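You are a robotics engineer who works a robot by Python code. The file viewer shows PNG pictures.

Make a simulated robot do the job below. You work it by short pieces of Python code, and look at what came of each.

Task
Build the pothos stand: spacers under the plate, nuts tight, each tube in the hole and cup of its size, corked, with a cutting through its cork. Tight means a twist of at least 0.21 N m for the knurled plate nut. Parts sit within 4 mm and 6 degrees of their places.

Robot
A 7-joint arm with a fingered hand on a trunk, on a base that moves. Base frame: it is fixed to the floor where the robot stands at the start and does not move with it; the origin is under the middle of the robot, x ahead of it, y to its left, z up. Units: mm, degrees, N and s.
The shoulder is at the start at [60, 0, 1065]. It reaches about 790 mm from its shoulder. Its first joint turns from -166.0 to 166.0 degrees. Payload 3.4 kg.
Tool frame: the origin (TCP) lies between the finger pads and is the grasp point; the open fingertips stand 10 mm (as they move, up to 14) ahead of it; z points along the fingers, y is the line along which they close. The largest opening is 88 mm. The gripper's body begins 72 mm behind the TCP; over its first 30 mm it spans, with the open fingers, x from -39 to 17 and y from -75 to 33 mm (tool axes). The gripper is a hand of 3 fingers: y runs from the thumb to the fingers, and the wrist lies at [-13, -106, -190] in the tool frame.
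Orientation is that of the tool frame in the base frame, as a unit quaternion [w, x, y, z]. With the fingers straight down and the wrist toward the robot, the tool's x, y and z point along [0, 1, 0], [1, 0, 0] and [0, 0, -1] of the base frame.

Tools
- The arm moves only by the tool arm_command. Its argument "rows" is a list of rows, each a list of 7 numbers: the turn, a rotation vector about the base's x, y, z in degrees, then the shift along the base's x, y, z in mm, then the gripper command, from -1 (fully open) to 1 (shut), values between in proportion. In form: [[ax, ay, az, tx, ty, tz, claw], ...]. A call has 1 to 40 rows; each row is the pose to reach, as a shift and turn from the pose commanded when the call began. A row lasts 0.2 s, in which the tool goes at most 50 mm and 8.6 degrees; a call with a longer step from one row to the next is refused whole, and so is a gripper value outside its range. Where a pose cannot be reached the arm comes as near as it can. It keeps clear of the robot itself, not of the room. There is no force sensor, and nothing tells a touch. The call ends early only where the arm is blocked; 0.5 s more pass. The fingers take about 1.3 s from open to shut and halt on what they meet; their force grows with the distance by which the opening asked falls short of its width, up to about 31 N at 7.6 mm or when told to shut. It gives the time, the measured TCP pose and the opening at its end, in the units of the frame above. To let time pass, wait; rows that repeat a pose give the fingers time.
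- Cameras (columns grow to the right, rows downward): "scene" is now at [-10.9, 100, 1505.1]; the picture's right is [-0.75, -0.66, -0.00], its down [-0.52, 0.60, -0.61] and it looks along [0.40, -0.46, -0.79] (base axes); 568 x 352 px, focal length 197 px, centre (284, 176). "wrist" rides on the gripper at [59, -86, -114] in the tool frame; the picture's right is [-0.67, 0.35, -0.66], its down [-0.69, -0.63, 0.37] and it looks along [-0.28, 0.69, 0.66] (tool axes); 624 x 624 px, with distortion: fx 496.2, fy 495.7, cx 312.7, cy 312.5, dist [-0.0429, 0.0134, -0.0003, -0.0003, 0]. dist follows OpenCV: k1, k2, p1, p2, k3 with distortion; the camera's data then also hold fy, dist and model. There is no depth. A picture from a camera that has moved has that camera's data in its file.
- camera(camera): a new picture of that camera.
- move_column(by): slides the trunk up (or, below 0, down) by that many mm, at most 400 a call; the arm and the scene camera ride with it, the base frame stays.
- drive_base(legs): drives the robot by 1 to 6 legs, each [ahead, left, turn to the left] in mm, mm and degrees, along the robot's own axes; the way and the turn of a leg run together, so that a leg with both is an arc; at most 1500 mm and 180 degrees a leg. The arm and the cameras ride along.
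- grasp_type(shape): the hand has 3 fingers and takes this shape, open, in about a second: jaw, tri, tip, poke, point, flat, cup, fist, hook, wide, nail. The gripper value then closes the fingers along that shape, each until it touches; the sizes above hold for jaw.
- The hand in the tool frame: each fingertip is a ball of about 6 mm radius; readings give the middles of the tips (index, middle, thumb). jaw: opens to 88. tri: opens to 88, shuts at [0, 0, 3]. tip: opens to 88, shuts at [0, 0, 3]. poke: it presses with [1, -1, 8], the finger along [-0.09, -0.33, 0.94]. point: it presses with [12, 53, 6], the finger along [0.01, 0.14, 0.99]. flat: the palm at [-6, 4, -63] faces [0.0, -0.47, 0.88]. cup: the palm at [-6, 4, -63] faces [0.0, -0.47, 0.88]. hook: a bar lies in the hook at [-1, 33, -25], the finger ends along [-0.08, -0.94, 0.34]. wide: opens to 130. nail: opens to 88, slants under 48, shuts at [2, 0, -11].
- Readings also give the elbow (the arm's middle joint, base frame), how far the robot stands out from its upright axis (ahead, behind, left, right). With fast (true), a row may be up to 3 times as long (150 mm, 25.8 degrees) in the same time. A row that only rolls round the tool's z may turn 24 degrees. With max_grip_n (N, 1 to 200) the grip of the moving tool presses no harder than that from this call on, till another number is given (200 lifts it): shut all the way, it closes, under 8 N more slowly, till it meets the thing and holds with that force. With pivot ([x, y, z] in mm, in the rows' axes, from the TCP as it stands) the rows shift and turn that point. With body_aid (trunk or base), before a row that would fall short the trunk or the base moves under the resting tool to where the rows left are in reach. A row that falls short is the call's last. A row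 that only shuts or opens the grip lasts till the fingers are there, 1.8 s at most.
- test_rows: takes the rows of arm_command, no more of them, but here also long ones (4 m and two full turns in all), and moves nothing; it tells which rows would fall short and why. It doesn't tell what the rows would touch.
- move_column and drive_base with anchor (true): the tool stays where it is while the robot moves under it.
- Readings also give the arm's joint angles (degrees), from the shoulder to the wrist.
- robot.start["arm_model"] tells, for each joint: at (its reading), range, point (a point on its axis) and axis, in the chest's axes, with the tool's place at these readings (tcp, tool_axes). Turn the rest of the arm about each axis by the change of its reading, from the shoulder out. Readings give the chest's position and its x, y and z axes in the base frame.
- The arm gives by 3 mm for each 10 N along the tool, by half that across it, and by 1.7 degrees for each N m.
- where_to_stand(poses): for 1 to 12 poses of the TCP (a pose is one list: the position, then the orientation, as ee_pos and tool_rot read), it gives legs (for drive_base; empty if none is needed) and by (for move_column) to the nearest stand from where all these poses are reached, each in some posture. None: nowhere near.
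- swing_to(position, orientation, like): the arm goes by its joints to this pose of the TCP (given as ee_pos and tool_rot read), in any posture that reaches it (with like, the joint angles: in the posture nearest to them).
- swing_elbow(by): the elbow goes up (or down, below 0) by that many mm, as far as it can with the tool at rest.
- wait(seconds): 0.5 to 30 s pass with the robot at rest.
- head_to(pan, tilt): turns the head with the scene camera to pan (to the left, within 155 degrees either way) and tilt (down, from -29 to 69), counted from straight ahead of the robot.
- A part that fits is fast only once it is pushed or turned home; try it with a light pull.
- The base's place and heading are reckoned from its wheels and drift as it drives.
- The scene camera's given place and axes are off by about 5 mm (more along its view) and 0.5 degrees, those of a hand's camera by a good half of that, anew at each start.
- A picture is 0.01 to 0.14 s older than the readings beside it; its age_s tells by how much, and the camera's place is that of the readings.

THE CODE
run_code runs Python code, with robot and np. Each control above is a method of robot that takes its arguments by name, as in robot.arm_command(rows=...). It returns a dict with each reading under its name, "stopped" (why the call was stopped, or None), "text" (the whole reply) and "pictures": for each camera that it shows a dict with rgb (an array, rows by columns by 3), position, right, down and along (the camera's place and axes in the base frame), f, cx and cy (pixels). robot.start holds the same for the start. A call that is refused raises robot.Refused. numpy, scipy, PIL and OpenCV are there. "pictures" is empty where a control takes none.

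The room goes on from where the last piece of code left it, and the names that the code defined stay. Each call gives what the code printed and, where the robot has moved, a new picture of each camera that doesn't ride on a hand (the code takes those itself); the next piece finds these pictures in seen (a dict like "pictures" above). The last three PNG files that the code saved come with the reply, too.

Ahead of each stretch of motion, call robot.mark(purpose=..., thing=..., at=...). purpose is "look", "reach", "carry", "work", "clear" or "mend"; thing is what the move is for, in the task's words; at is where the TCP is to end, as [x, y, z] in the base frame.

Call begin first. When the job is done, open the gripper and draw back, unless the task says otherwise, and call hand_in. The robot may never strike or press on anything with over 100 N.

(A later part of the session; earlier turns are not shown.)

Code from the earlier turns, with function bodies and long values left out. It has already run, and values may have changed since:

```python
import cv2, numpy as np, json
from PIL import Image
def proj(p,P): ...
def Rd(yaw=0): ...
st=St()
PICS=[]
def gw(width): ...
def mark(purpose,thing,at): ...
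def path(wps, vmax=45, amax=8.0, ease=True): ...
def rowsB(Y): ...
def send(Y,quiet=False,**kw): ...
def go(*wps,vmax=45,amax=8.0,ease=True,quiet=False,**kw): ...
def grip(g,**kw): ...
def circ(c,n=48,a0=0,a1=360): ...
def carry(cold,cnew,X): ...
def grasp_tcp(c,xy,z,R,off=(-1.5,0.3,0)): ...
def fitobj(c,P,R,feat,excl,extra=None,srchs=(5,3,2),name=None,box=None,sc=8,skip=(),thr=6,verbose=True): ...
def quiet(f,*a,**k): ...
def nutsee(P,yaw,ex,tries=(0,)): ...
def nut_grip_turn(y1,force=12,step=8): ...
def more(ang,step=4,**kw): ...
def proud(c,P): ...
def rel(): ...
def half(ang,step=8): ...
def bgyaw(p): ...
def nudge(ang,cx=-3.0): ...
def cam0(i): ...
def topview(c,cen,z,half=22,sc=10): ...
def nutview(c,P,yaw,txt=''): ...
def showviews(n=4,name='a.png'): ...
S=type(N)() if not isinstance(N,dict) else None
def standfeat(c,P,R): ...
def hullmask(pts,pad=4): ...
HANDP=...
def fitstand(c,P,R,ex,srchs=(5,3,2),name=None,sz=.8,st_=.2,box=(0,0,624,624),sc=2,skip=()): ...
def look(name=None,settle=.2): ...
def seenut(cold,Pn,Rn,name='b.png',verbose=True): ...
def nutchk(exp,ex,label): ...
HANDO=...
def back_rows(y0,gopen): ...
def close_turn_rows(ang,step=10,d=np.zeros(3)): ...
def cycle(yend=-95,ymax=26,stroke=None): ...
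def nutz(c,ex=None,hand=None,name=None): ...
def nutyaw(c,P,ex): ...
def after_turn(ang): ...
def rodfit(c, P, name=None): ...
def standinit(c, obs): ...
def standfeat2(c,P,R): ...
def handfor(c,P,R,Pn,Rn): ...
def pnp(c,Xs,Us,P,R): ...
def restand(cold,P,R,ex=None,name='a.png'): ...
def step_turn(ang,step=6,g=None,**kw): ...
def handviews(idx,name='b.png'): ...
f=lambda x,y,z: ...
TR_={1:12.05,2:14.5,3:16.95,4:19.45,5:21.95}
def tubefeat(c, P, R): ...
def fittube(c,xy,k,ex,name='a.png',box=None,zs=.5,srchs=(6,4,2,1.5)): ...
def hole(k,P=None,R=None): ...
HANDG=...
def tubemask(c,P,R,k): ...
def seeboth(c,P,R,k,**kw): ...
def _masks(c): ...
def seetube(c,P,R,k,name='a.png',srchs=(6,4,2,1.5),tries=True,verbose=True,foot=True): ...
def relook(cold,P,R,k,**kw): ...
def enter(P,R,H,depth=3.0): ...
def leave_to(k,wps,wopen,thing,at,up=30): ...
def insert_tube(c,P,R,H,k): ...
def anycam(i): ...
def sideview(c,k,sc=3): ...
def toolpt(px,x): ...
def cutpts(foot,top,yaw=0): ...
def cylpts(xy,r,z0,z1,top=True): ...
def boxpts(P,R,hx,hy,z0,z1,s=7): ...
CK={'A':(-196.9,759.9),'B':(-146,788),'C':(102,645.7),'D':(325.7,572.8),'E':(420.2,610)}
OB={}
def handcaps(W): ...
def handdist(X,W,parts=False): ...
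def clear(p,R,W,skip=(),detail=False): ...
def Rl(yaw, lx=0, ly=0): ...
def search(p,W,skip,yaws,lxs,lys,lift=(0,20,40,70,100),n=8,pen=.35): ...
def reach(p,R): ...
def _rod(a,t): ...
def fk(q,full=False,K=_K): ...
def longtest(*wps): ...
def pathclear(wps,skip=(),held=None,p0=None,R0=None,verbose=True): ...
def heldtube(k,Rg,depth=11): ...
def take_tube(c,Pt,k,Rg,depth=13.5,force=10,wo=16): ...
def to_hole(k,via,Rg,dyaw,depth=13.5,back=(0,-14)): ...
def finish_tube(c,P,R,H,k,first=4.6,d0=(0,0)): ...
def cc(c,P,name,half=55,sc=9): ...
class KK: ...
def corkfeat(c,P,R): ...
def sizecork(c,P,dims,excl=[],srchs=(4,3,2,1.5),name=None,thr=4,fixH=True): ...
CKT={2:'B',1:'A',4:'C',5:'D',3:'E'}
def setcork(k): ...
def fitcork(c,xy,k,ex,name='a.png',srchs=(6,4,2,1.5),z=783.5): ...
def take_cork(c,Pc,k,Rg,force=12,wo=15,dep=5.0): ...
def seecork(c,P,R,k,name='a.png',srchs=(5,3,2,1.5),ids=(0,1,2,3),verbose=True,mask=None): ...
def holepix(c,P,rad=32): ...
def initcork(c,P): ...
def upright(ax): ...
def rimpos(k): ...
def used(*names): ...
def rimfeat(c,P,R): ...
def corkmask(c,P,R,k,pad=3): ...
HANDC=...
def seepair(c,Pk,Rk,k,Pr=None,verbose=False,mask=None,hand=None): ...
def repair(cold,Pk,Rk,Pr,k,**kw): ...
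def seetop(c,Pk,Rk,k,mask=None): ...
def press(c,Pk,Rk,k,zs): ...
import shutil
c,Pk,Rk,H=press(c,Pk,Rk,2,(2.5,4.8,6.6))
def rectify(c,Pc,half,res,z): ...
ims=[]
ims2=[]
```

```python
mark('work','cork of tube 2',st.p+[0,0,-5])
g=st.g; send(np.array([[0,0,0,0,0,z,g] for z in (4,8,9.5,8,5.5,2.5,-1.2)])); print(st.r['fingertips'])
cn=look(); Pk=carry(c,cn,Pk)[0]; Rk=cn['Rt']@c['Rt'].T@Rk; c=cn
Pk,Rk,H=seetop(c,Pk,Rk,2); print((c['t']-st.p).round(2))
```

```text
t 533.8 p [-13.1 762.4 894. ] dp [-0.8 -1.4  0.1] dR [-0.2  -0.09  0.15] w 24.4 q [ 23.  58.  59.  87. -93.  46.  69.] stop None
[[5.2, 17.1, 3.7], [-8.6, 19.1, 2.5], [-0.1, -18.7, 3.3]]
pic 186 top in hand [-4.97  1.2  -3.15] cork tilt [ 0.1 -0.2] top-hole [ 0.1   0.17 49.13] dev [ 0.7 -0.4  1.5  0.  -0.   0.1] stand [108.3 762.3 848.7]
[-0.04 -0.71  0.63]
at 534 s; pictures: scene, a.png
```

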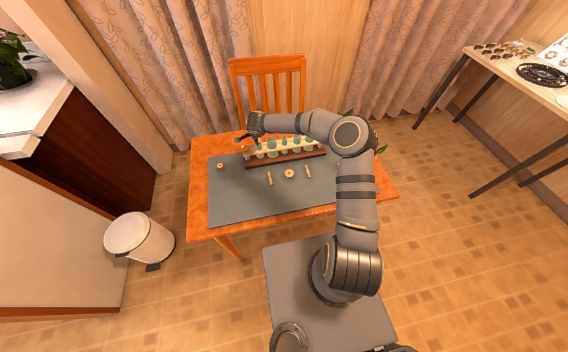

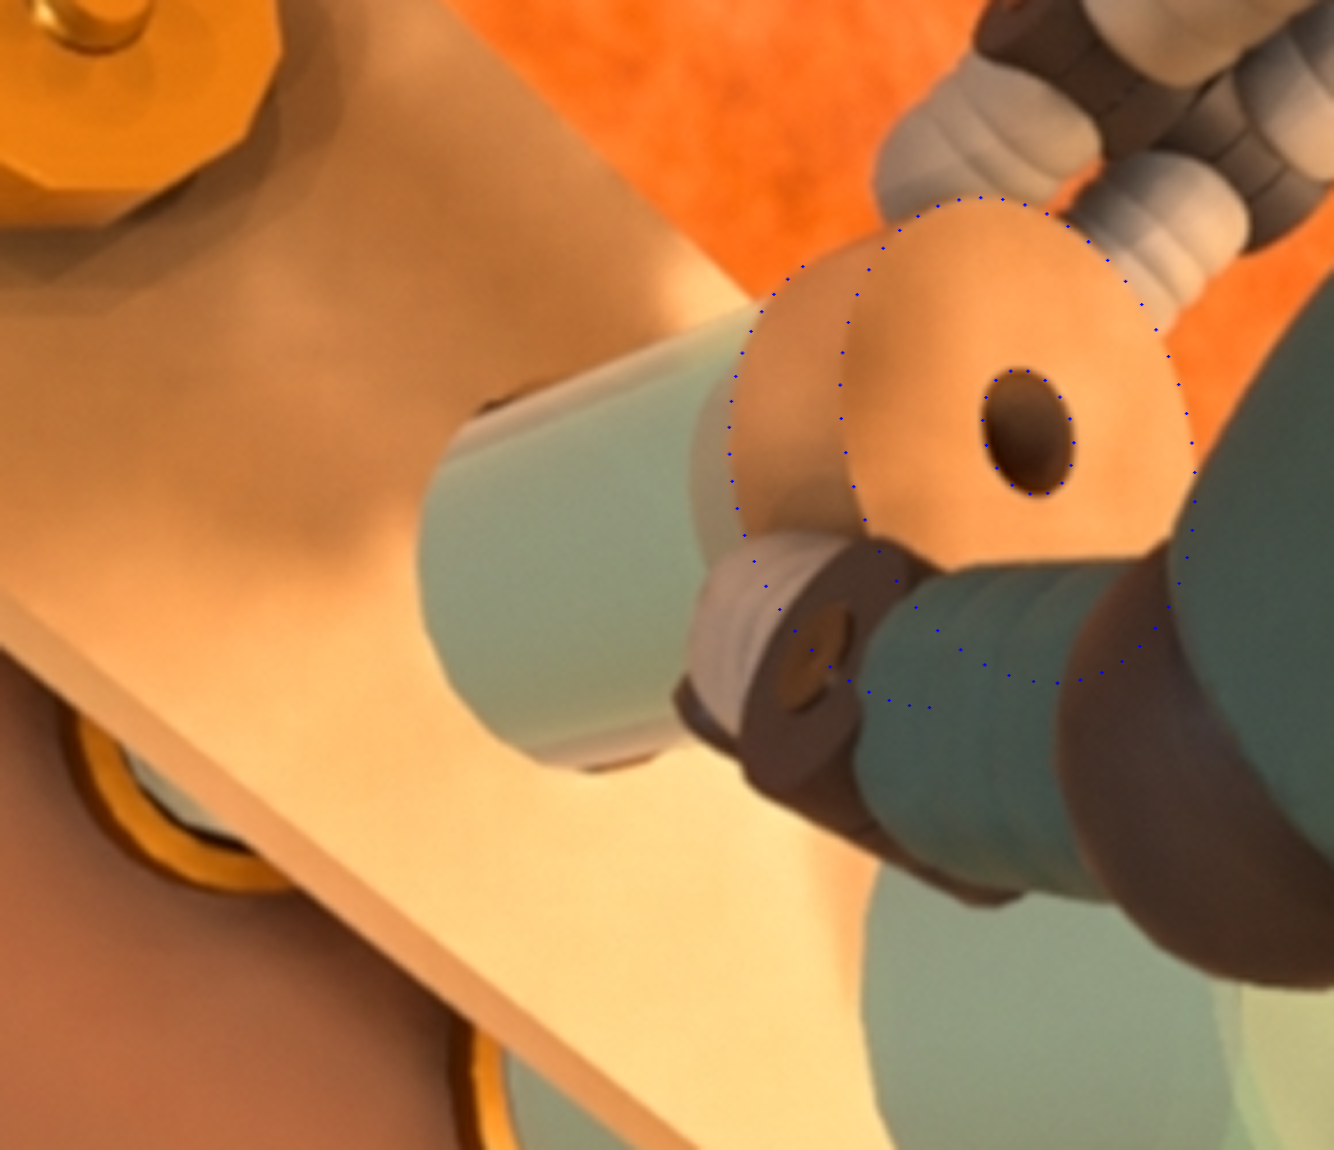

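```python
g=st.g; send(np.array([[0,0,0,0,0,-3,g]]),quiet=True); grip(gw(41))
mark('work','cork of tube 2',st.p+[3.7,0,2])
go((st.p+[2,.5,13],st.R),(st.p+[3.7,.7,17],st.R,gw(30)),vmax=9)
r=grip(gw(2)); print(r['fingertips'])
c=look('w.png'); Pk,Rk,H=seetop(c,H+[0,0,47],np.eye(3),2,mask=HANDP)
```

```text
t 535.6 p [-12.1 763.7 892.3] dp [ 0.1 -0.1  1.4] dR [-0.04 -0.06  0.31] w 39.6 q [ 23.  58.  59.  87. -93.  45.  69.] stop None
t 536.9 p [ -9.7 764.8 907.4] dp [-1.2  0.2 -0.5] dR [-0.04 -0.06  0.31] w 30.8 q [ 24.  56.  60.  87. -90.  46.  67.] stop None
t 539.0 p [ -9.8 764.7 907.4] dp [-1.3  0.1 -0.5] dR [-0.04 -0.06  0.31] w 3.7 q [ 24.  56.  60.  87. -90.  46.  67.] stop None
[[4.8, 4.2, 1.7], [-9.2, 3.2, 1.9], [-0.3, -2.9, -0.6]]
no hole blob
pic 187 top in hand [-1.78  0.02 12.58] cork tilt [0.4 0.3] top-hole [ 1.08  0.56 46.09] dev [-0.3 -0.5 -0.2  0.1 -0.1  0.1] stand [107.6 762.4 849. ]
at 539 s; pictures: scene, w.png, a.png
```

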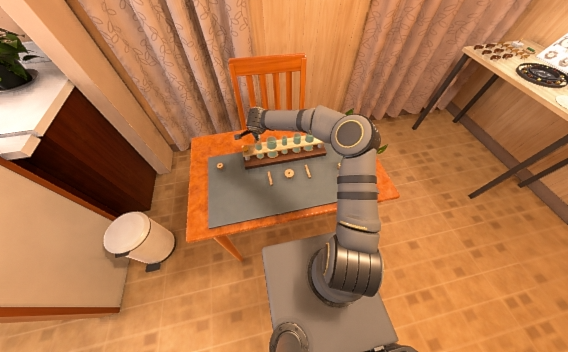

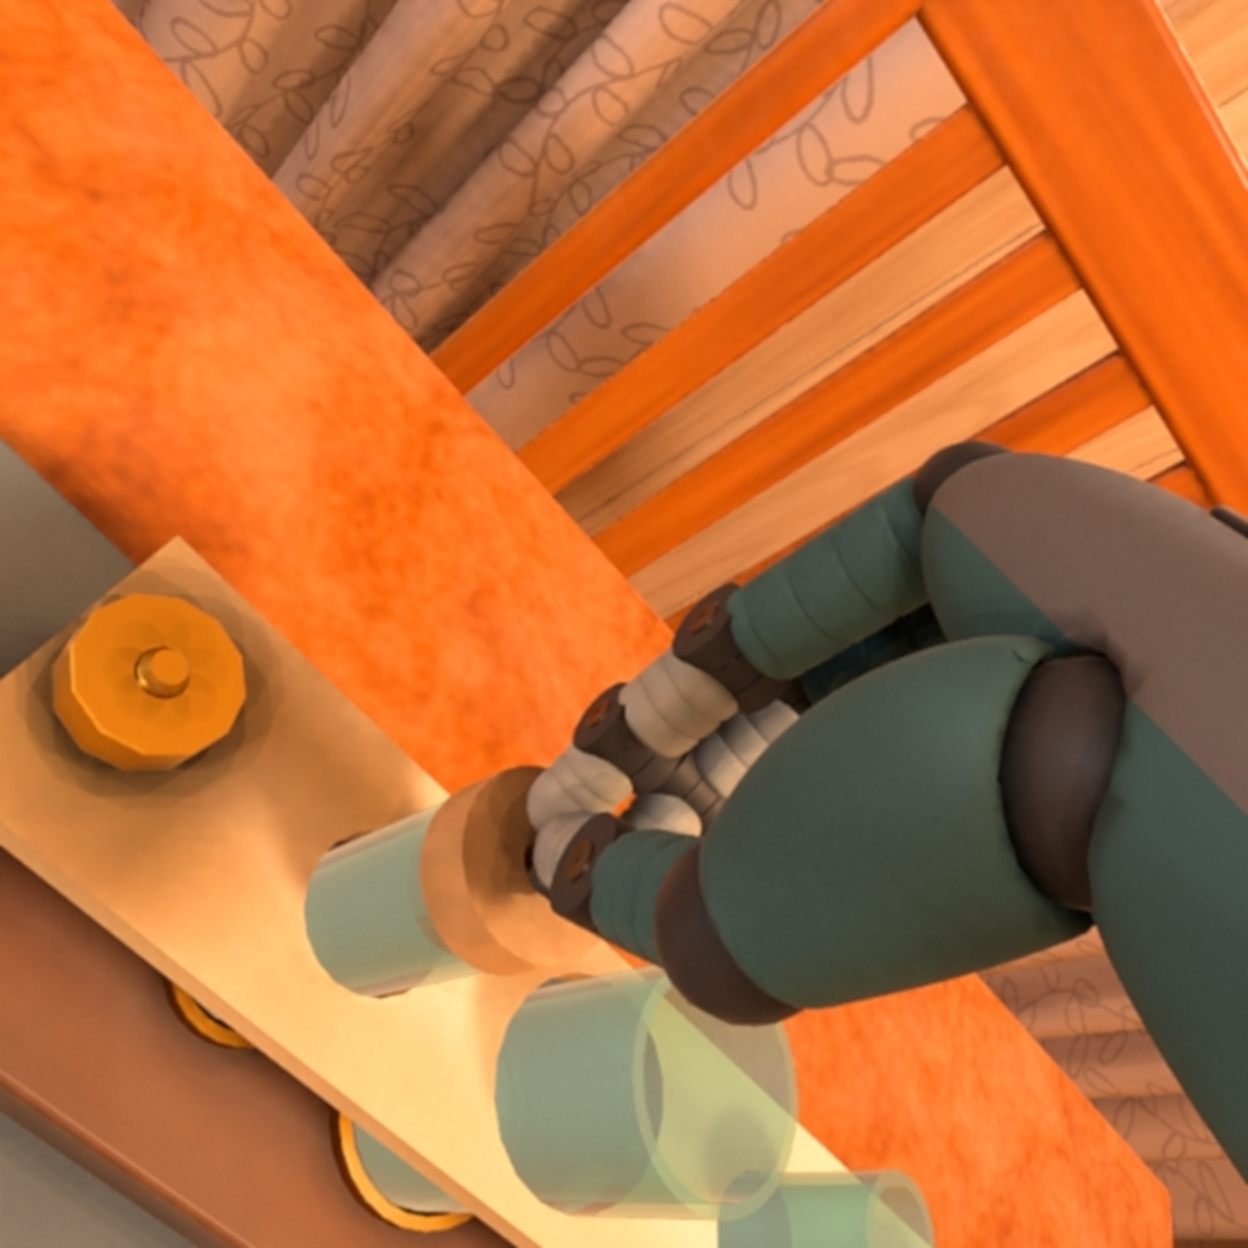

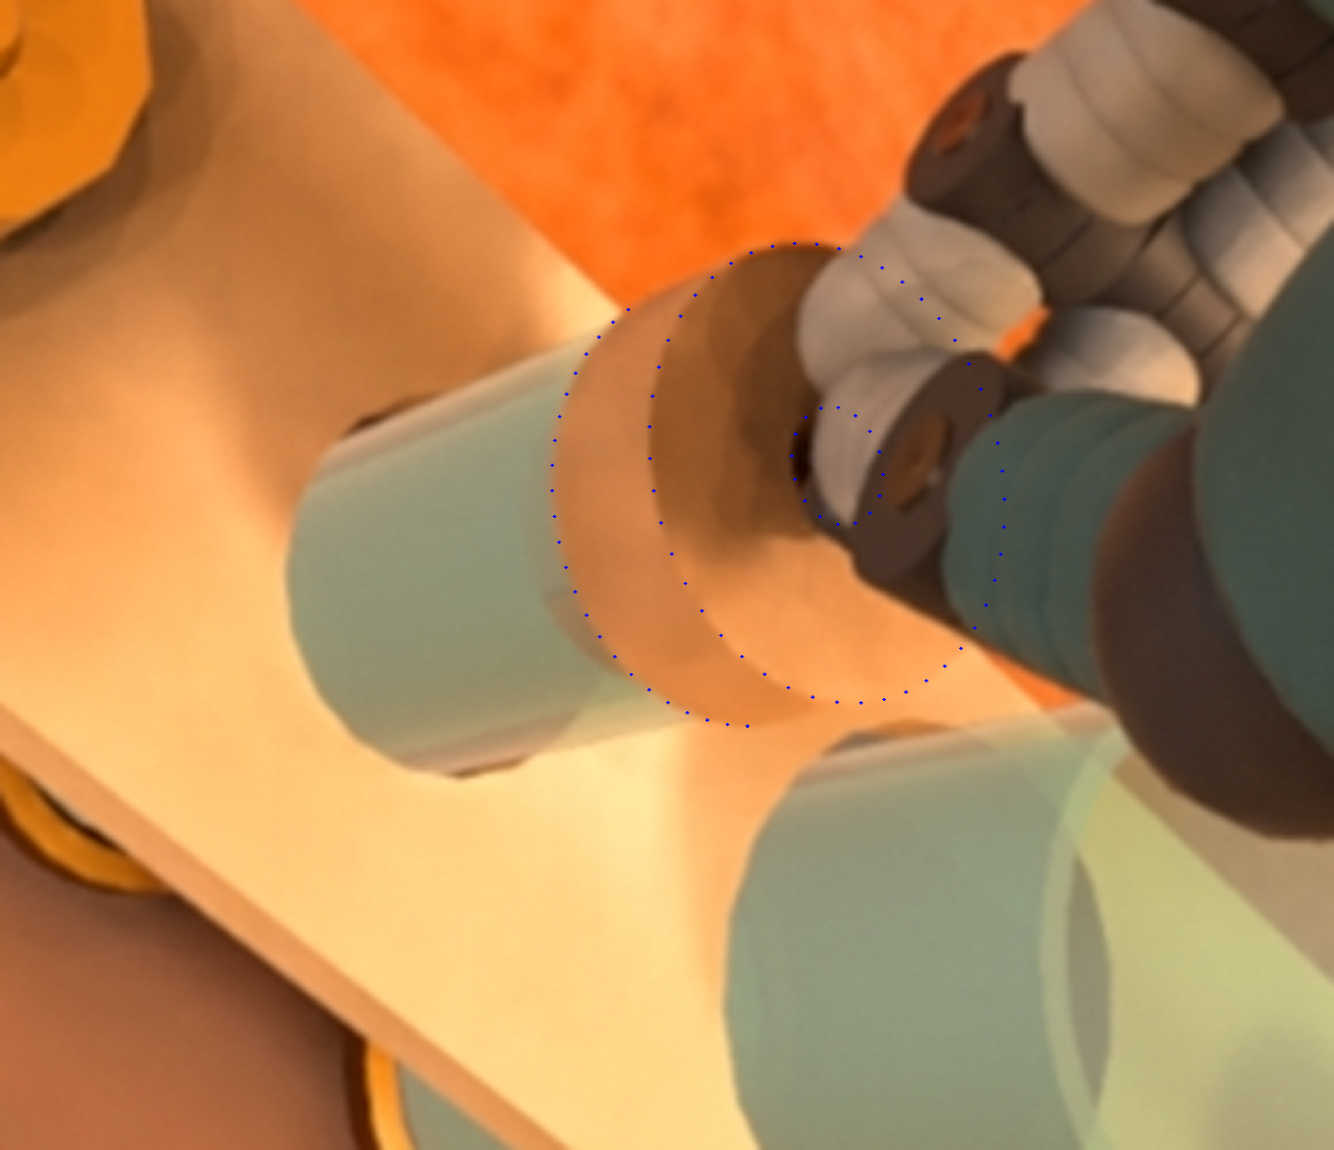

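```python
g=st.g; r=send(np.array([[0,0,0,0,0,z,g] for z in (-3.5,-7,-10,-12.5,-14.5)])); print(r['fingertips'])
c=look('w.png'); print((c['t']-st.p).round(2)); Pk,Rk,H=seetop(c,H+[0,0,47],np.eye(3),2,mask=HANDP)
```

```text
t 540.4 p [ -8.8 763.  905.5] dp [-0.2 -1.5 12.1] dR [0.18 0.07 0.25] w 3.4 q [ 24.  57.  60.  87. -91.  45.  67.] stop None
[[4.2, 7.4, 3.2], [-9.2, 7.6, 3.1], [0.3, -6.7, 1.4]]
[-0.45 -0.53  9.82]
pic 188 top in hand [ 1.72  5.42 19.61] cork tilt [5.1 4.2] top-hole [-2.42  5.33 37.25] dev [-0.9  0.2 12.5  0.4  0.3  0.3] stand [107.9 762.8 846.9]
at 540 s; pictures: scene, w.png, a.png
```

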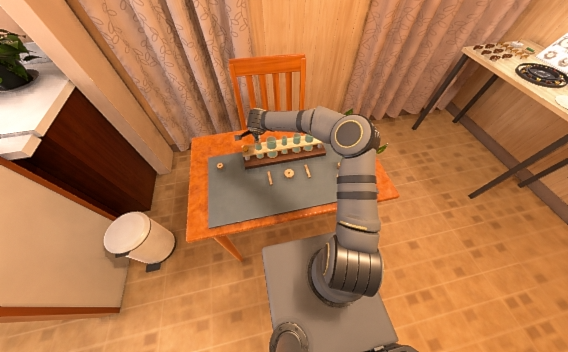

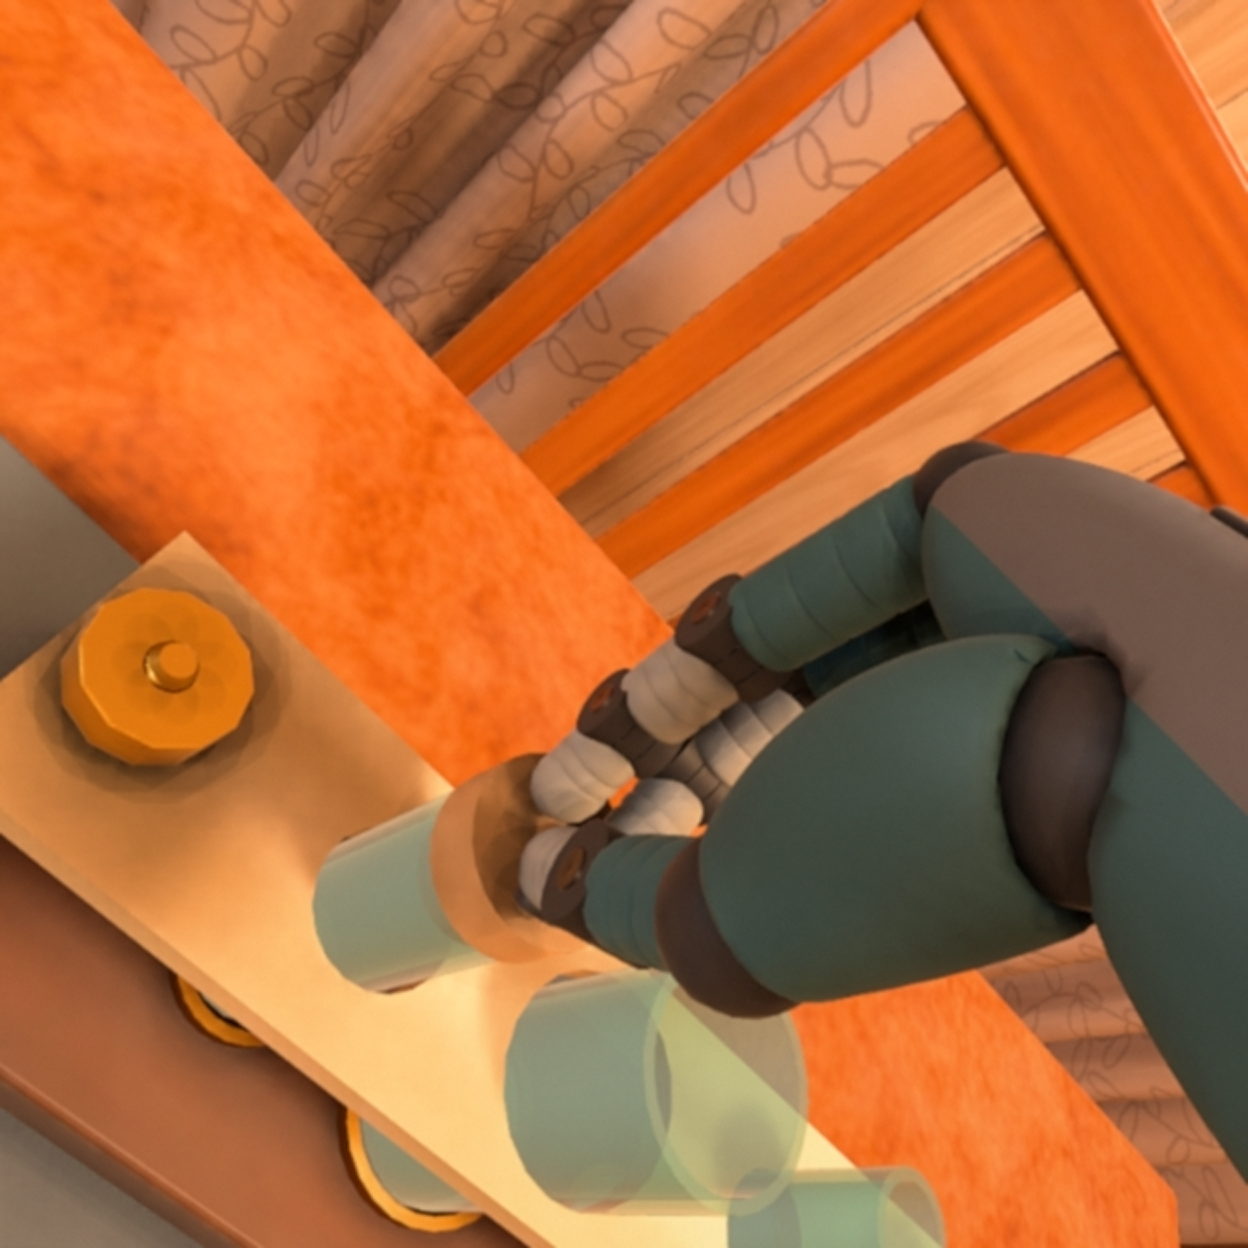

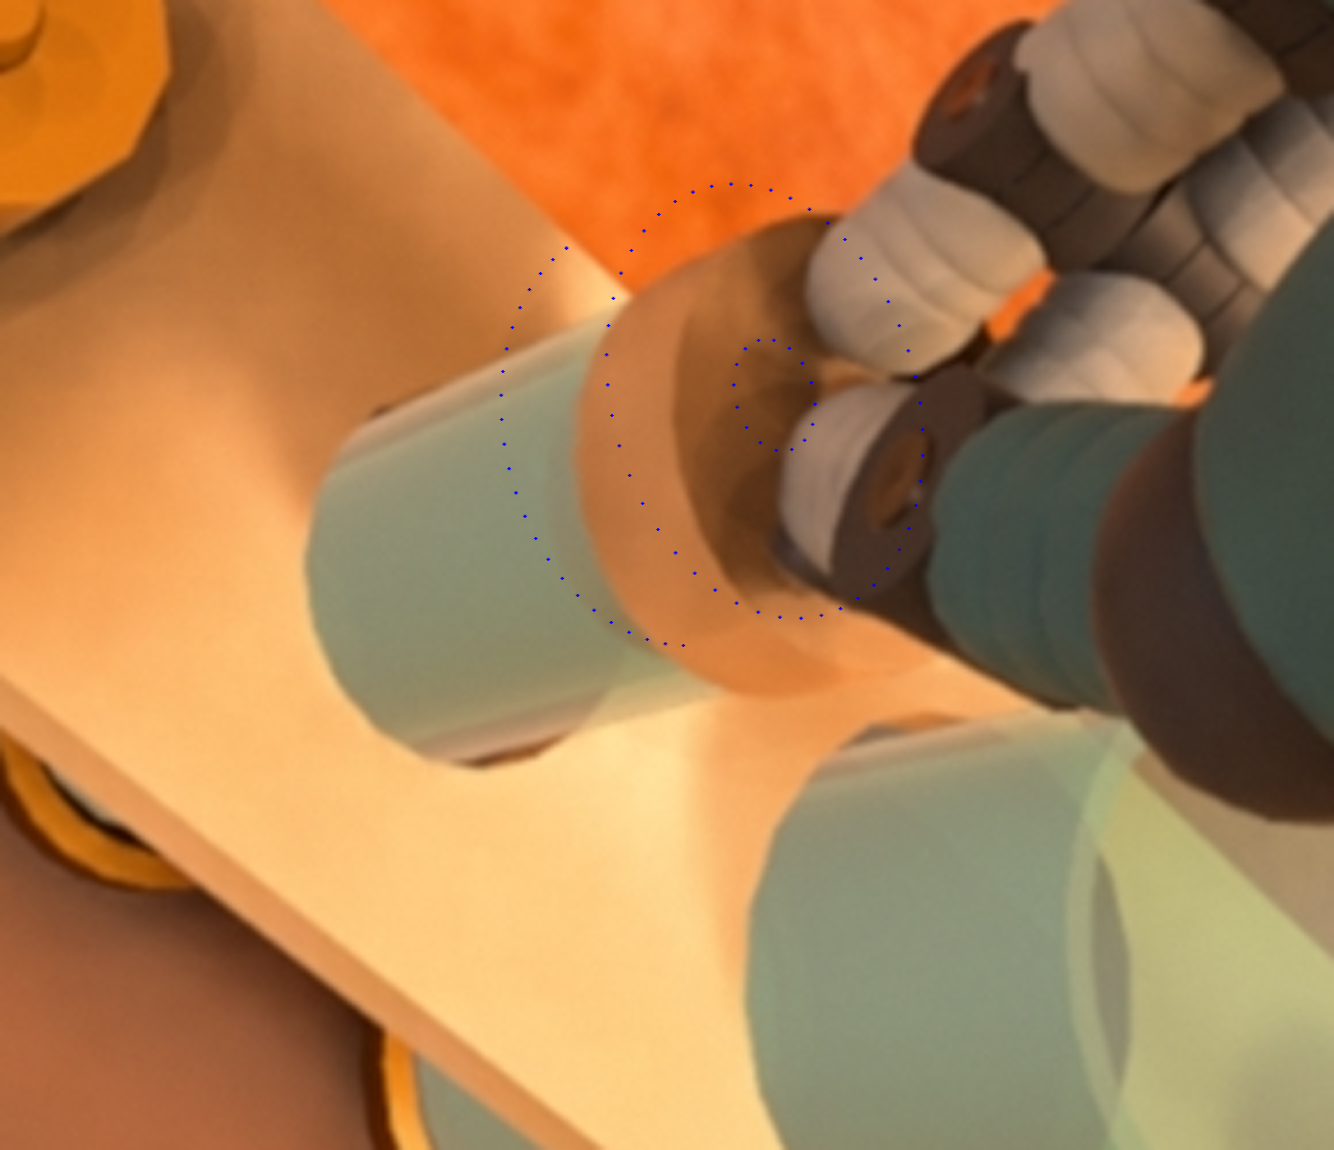

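```python
g=st.g; send(np.array([[0,0,0,0,0,z,g] for z in (5,10,15.5)]),quiet=True); grip(gw(46))
c=look(); Pk,Rk,H=seetop(c,rimpos(2)+[.7,.7,11],np.eye(3),2,mask=HANDO)
tg=grasp_tcp(c,Pk[:2],Pk[2]-5,st.R,off=(-1.0,1.2,2.5)); print(tg-st.p)
go((tg,st.R),vmax=8); r=grip(gw(20),max_grip_n=10); print(r['fingertips'])
c=look(); Pk,Rk,H=seetop(c,Pk,Rk,2); shutil.copy('a.png','b.png')
c,Pk,Rk,H=press(c,Pk,Rk,2,(1.8,3.4))
```

```text
t 542.8 p [-10.2 764.5 908.2] dp [-1.7 -0.1 -0.7] dR [-0.04 -0.06  0.15] w 44.7 q [ 24.  57.  61.  87. -91.  47.  67.] stop None
pic 189 top in hand [-1.71  0.77 12.35] cork tilt [ 0.2 -0.3] top-hole [ 0.84  0.7  46.86] dev [-0.8  1.1 -0.1  0.1  0.1  0.2] stand [107.4 763.7 849.3]
[  0.93783833  -0.15325795 -14.83490751]
t 544.0 p [ -7.8 764.3 893.5] dp [-0.2 -0.1 -0.6] dR [-0.1  -0.15  0.24] w 45.1 q [ 24.  58.  59.  87. -93.  45.  68.] stop None
t 545.4 p [ -7.6 764.5 893.5] dp [-0.1  0.1 -0.6] dR [-0.1  -0.15  0.15] w 26.9 q [ 24.  58.  59.  87. -93.  45.  68.] stop None
[[4.2, 18.6, 3.0], [-8.7, 17.4, 3.2], [-0.3, -19.6, 1.8]]
pic 190 top in hand [-0.81  0.74 -1.85] cork tilt [-0.8  0.2] top-hole [ 1.45  1.01 47.28] dev [ 0.2  0.5  0.4 -0.  -0.   0.2] stand [107.6 762.5 848.6]
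t 546.5 p [ -7.  764.3 897.9] dp [ 0.6 -0.1  0.4] dR [-0.1  -0.15  0.15] w 25.0 q [ 24.  58.  60.  87. -92.  46.  68.] stop None
[[4.2, 18.6, 3.0], [-10.3, 18.2, 3.6], [-0.3, -19.6, 1.8]]
pic 191 top in hand [-1.26  0.72 -1.58] cork tilt [-0.3 -0.5] top-hole [ 2.08  0.84 49.87] dev [0.5 0.6 0.9 0.  0.  0.1] stand [107.7 762.5 849.6]
at 546 s; pictures: scene, b.png, a.png
```

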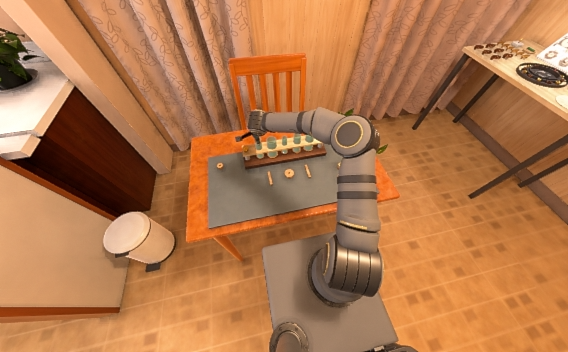

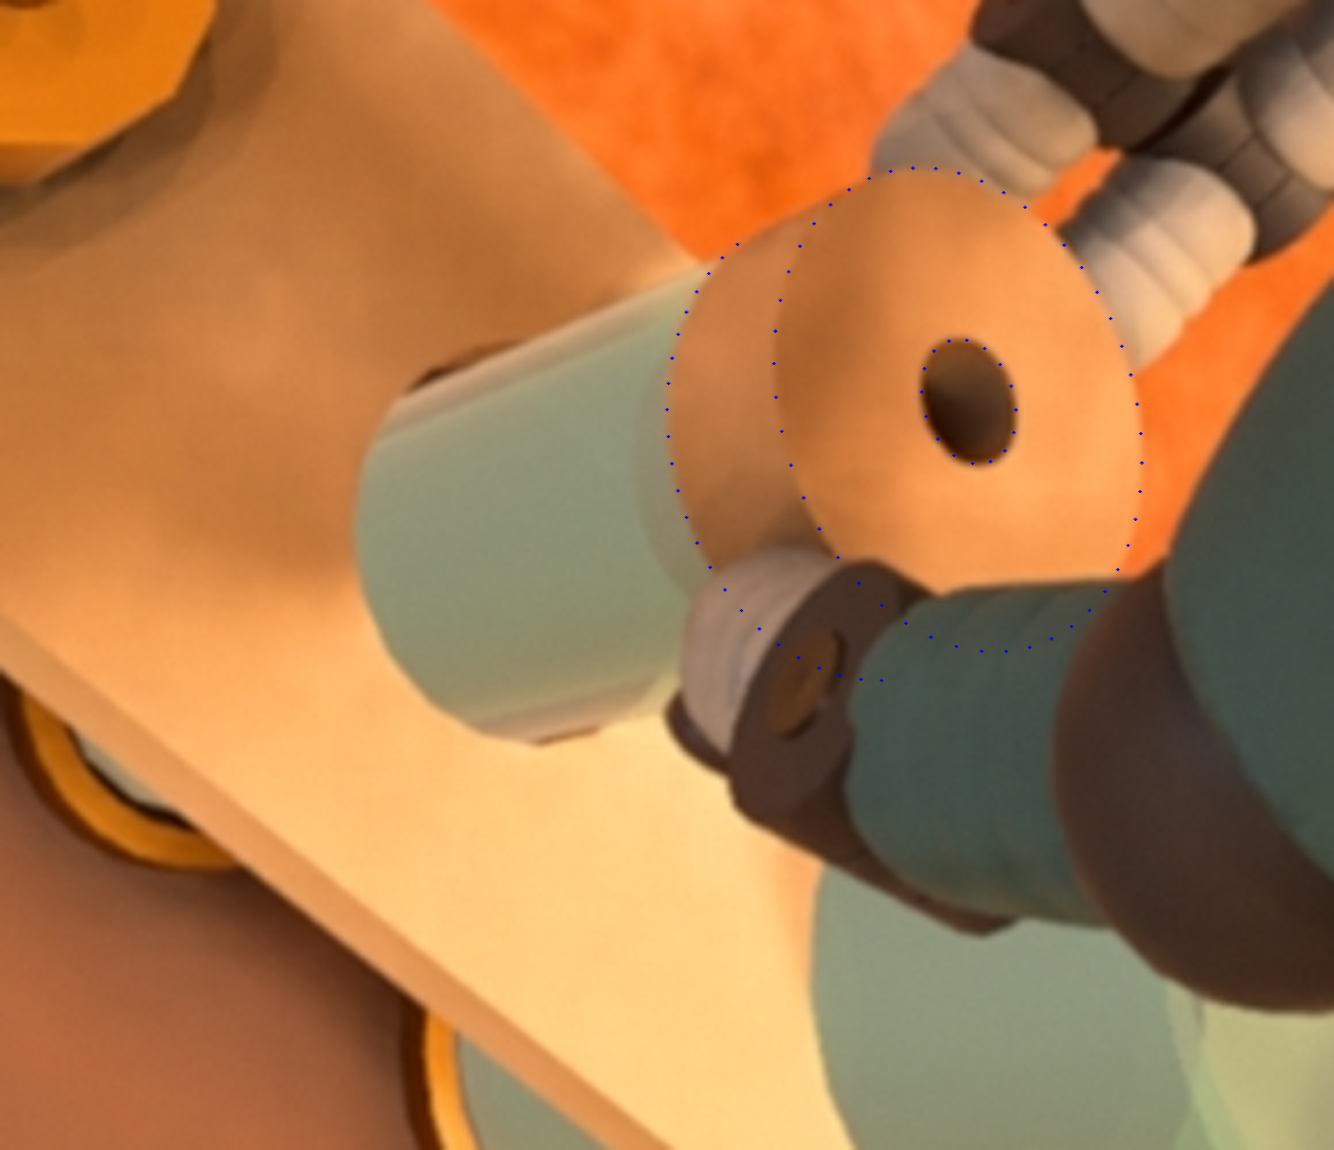

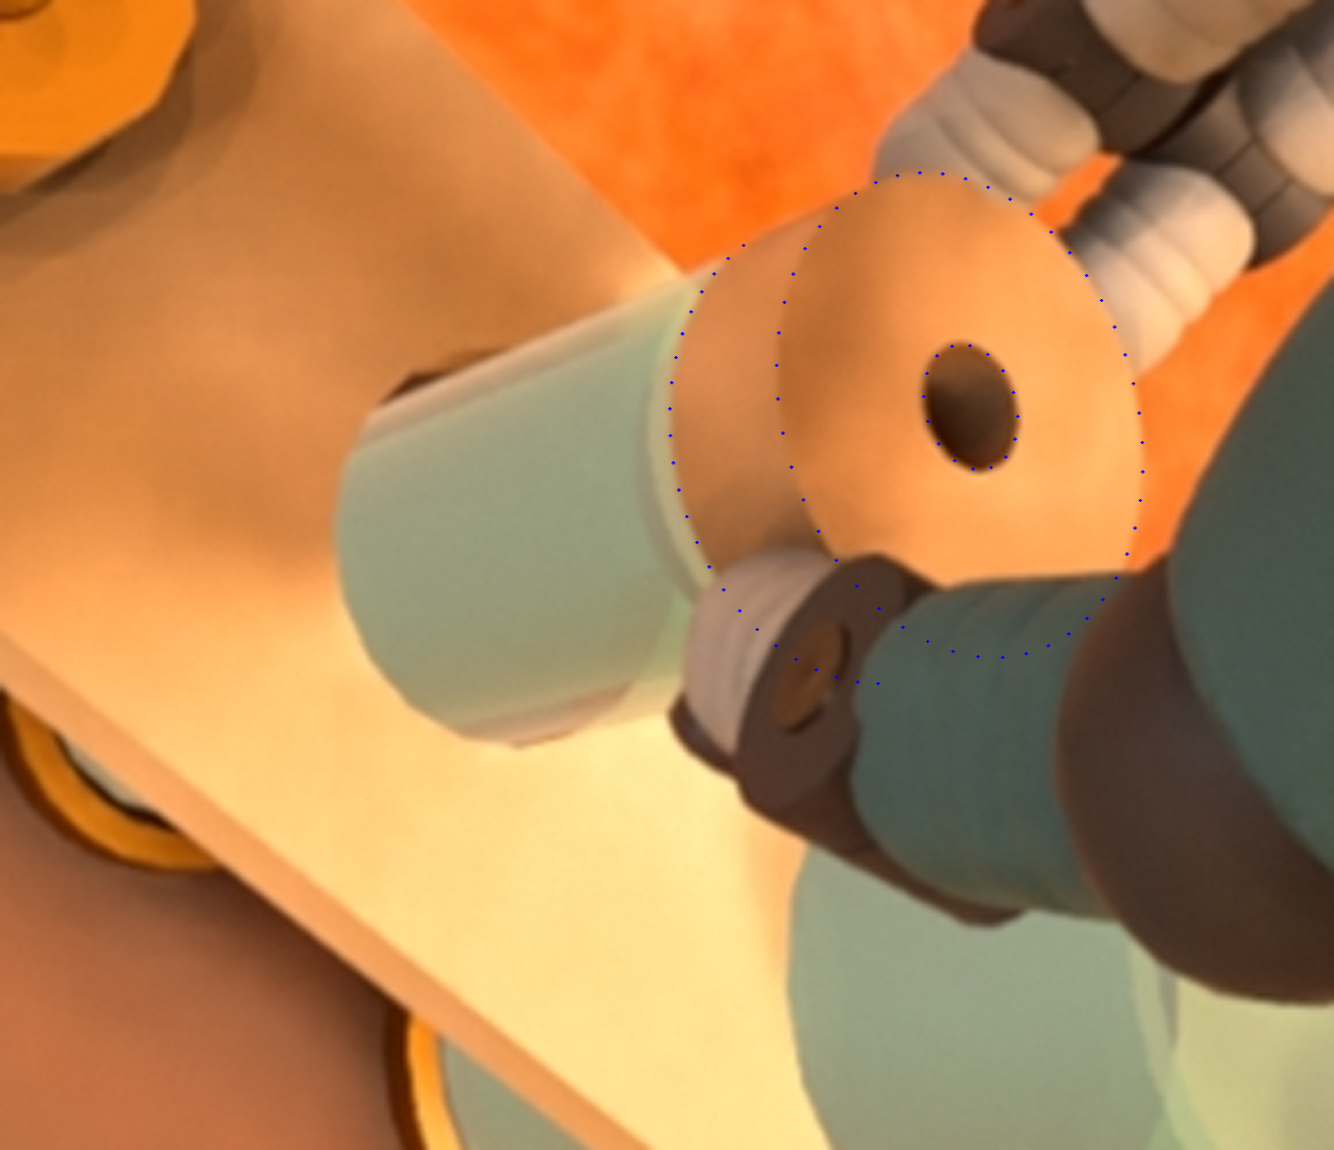

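```python
g=st.g; send(np.array([[0,0,0,-.6,0,-2.2,g],[0,0,0,-.8,0,-4.4,g]]),quiet=True)
mark('clear','cork of tube 2',st.p+[0,0,22]); grip(gw(44))
def corked(k): OB['k%d'%k]=cylpts(hole(k),TR_[k]+1,885,896,True); S.corked[k]=True
S.corked={}; corked(2)
def _masks(c):
    out=[]
    for k in S.placed:
        H=hole(k)
        if ((H-c['position'])@c['along'])>60:
            out.append(tubemask(c,H+[0,0,36.2],np.eye(3),k))
            if k in S.corked: out+=corkmask(c,H+[0,0,47.2],np.eye(3),k)[:1]
    for sg in (-1,1):
        Pn=S.P+S.R@[sg*174.65,0,0]
        if ((Pn-c['position'])@c['along'])>60: out.append(hullmask(proj(c,np.vstack([circ([*(Pn+[0,0,13]),14.5]),circ([*(Pn+[0,0,3]),14.5])]))))
    return out
S.masks=_masks
Rg=Rd(8); offc=np.array([-1.0,.6,2.5]); pA=np.r_[CK['A'],778.3]-Rg@offc
wps=[(st.p+[0,0,22],st.R),((-70,762,925),Rd(3)),((-160,760,890),Rg),(pA+[0,0,45],Rg),(pA+[0,0,26],Rg,gw(44))]
pathclear(wps,skip=('k2','t2','cA')); Y=path(wps,vmax=38); print(robot.test_rows(rows=rowsB(Y))['text'][:60])
mark('reach','cork of tube 1',pA); send(Y)
c=look('w.png'); Pc,Rc=fitcork(c,initcork(c,np.r_[CK['A'],783.4])[:2],1,[HANDO])
```

```text
t 548.6 p [ -8.8 764.7 893.8] dp [-0.4  0.3  0.7] dR [-0.1  -0.15  0.15] w 42.0 q [ 24.  58.  59.  87. -93.  45.  69.] stop None
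hand (31.3, 't5', 'mtip', [-8.0, 764.0, 902.0]) | held None
every row is in reach
fingertips at the last pose, as now be
t 551.6 p [-197.1  758.3  807.1] dp [ 0.6 -1.   0.3] dR [-0.14  0.21  0.2 ] w 42.4 q [-10.  79.  54.  55. -94.  47.  66.] stop None
P [-196.47  759.83  783.59] yaw 0.0 tilt [-0.1  0. ] sd [0.1 0.1 0.2 0.2 0.2 0.6] [(0, 44, 0.07), (1, 16, 0.54), (2, 24, 0.09), (3, 6, 0.25)]
at 552 s; pictures: scene, w.png, a.png
```

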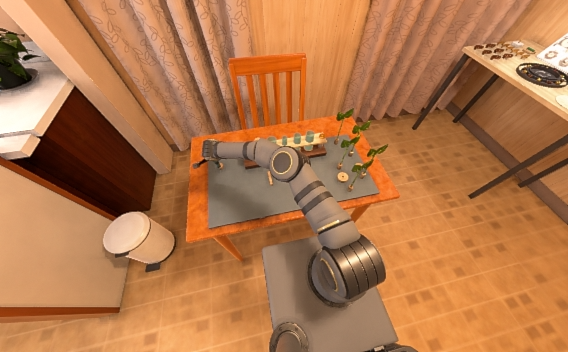

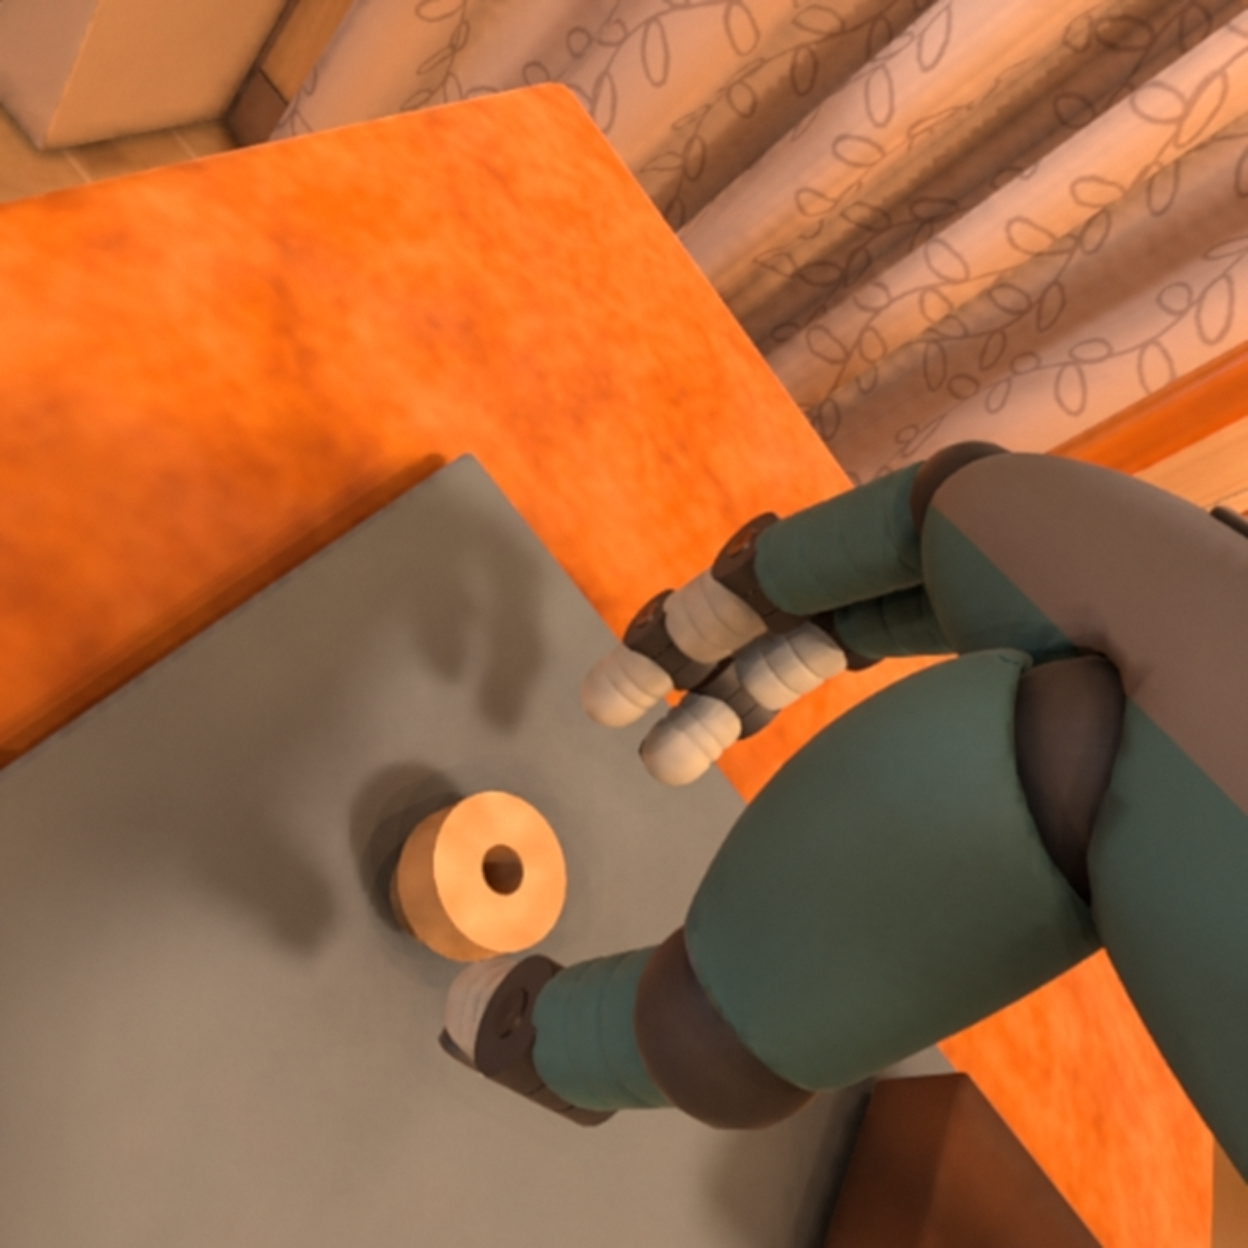

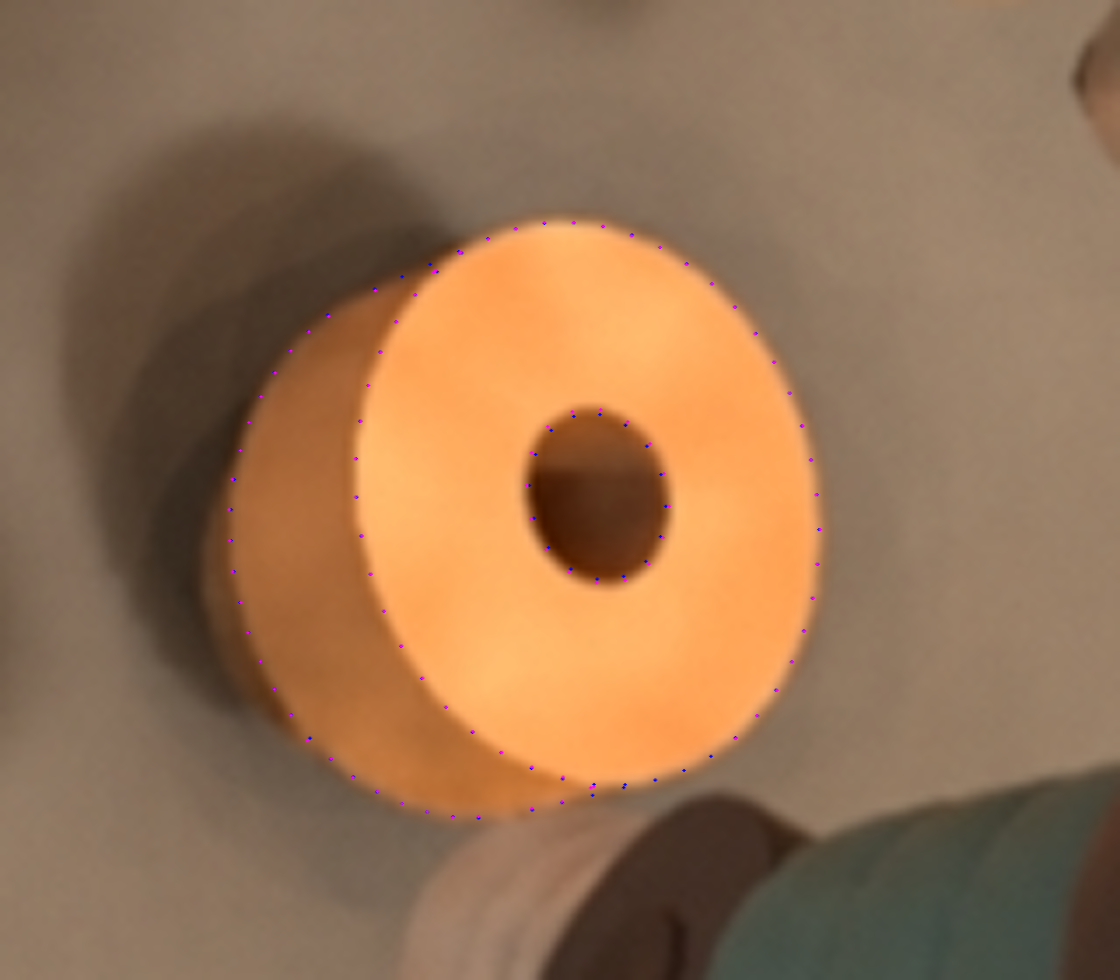

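```python
def take_cork(c,Pc,k,Rg,force=9,wo=15,dep=5.0):
    tg=grasp_tcp(c,Pc[:2],Pc[2]-dep,Rg,off=(-0.6,0.6,2.5)); mark('reach','cork of tube %d'%k,tg)
    go((tg+[0,0,14],Rg),(tg,Rg,gw(2*TR_[k]+2+wo)),vmax=13)
    r=grip(gw(2*TR_[k]+2-11),max_grip_n=force); print(r['fingertips'])
    cg=look(); P_,R_=seecork(cg,initcork(cg,Pc),np.eye(3),k,mask=HANDC,name='b.png'); toph=cg['Rt'].T@(P_-cg['t']); print('top in hand',toph.round(2))
    ok=np.abs(toph[:2]).max()<6 and np.degrees(np.abs(R_[:2,2]).max())<7 and fitobj.cost<.95
    print(fitobj.cost)
    return ok,toph,cg['Rt'].T@R_
def cork_over(k,toph,Rh,Rn,via,hov=7.5,vmax=34):
    Rn=upright((Rn@Rh)[:,2])@Rn; t=rimpos(k)+[0,0,11]-Rn@toph
    wps=[(w_[0],w_[1] if len(w_)>1 else Rn) for w_ in via]+[(t+[0,0,9.2+hov+12],Rn),(t+[0,0,9.2+hov],Rn)]
    hk=dict(X=np.c_[np.vstack([circ([toph[0],toph[1],z,r_],12) for z,r_ in ((toph[2],TR_[k]+1),(toph[2]+11,TR_[k]+1),(toph[2]+20,TR_[k]-3))]),np.zeros(36)],W=2*TR_[k]-3)
    d=pathclear(wps,held=hk,skip=('t%d'%k,'c'+CKT[k])); Y=path(wps,vmax=vmax); tx=robot.test_rows(rows=rowsB(Y))['text']; print(len(Y),tx[:120])
    return Y,t,d>10 and tx.startswith('every')
def cork_look(k,toph,Rh):
    c=look('w.png'); print(st.r['fingertips']); return (c,)+seepair(c,c['t']+c['Rt']@toph,c['Rt']@Rh,k)
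ok,toph,Rh=take_cork(c,Pc,1,Rg)
if ok:
    p0=st.p.copy(); Y,t,ok=cork_over(1,toph,Rh,Rd(0),[(p0+[0,0,25],Rg),(p0+[15,-5,90],Rg),((-90,752,925),),((30,755,935),)])
    if ok:
        del OB['cA']; mark('carry','cork of tube 1',t); send(Y); c,Pk,Rk,Pr,Rr,H=cork_look(1,toph,Rh)
```

```text
t 552.7 p [-198.8  759.7  780.8] dp [-1.5  0.2 -0. ] dR [0.01 0.26 0.2 ] w 40.8 q [-11.  82.  52.  53. -96.  45.  68.] stop None
t 554.2 p [-198.4  759.7  780.6] dp [-1.2  0.2 -0.2] dR [-0.14  0.21  0.2 ] w 19.4 q [-11.  82.  52.  53. -96.  45.  68.] stop None
[[5.3, 14.8, 3.6], [-9.2, 16.0, 2.9], [0.4, -17.1, 1.5]]
P [-195.37  760.32  783.54] yaw -0.0 tilt [1.3 1.9] sd [0.1 0.3 0.3 0.4 0.3 0.6] [(0, 32, 0.13), (1, 16, 0.17), (2, 13, 0.05), (3, 4, 0.15)]
top in hand [-2.12  0.14 -2.03]
0.4826465899001893
hand (26.9, 'k2', 'mtip', [-32.0, 753.0, 932.0]) | held (18.6, 'k2', [-32.0, 753.0, 932.0])
14 every row is in reach
fingertips at the last pose, as now bent (base frame): [[680.0, -392.0, 907.0], [675.0, -405.0, 90
t 558.3 p [104.1 762.2 913.5] dp [-1.6 -1.   3.1] dR [-0.06 -0.14  0.05] w 19.2 q [ 42.  54.  63.  93. -87.  38.  54.] stop None
[[5.0, 13.6, 4.4], [-9.5, 15.0, 3.0], [0.4, -17.1, 1.5]]
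pic 194 top in hand [-2.38  0.19 -2.18] plug-rim [-1.24 -0.71  9.76] cork tilt [-1.8  0. ] tube tilt [0.2 0.5] rim-hole [ 0.93  1.2  36.31] top over plate 66.26 dev [-0.5  0.5  2.8  0.1 -0.   0.1]
at 558 s; pictures: scene, b.png, w.png, a.png
```

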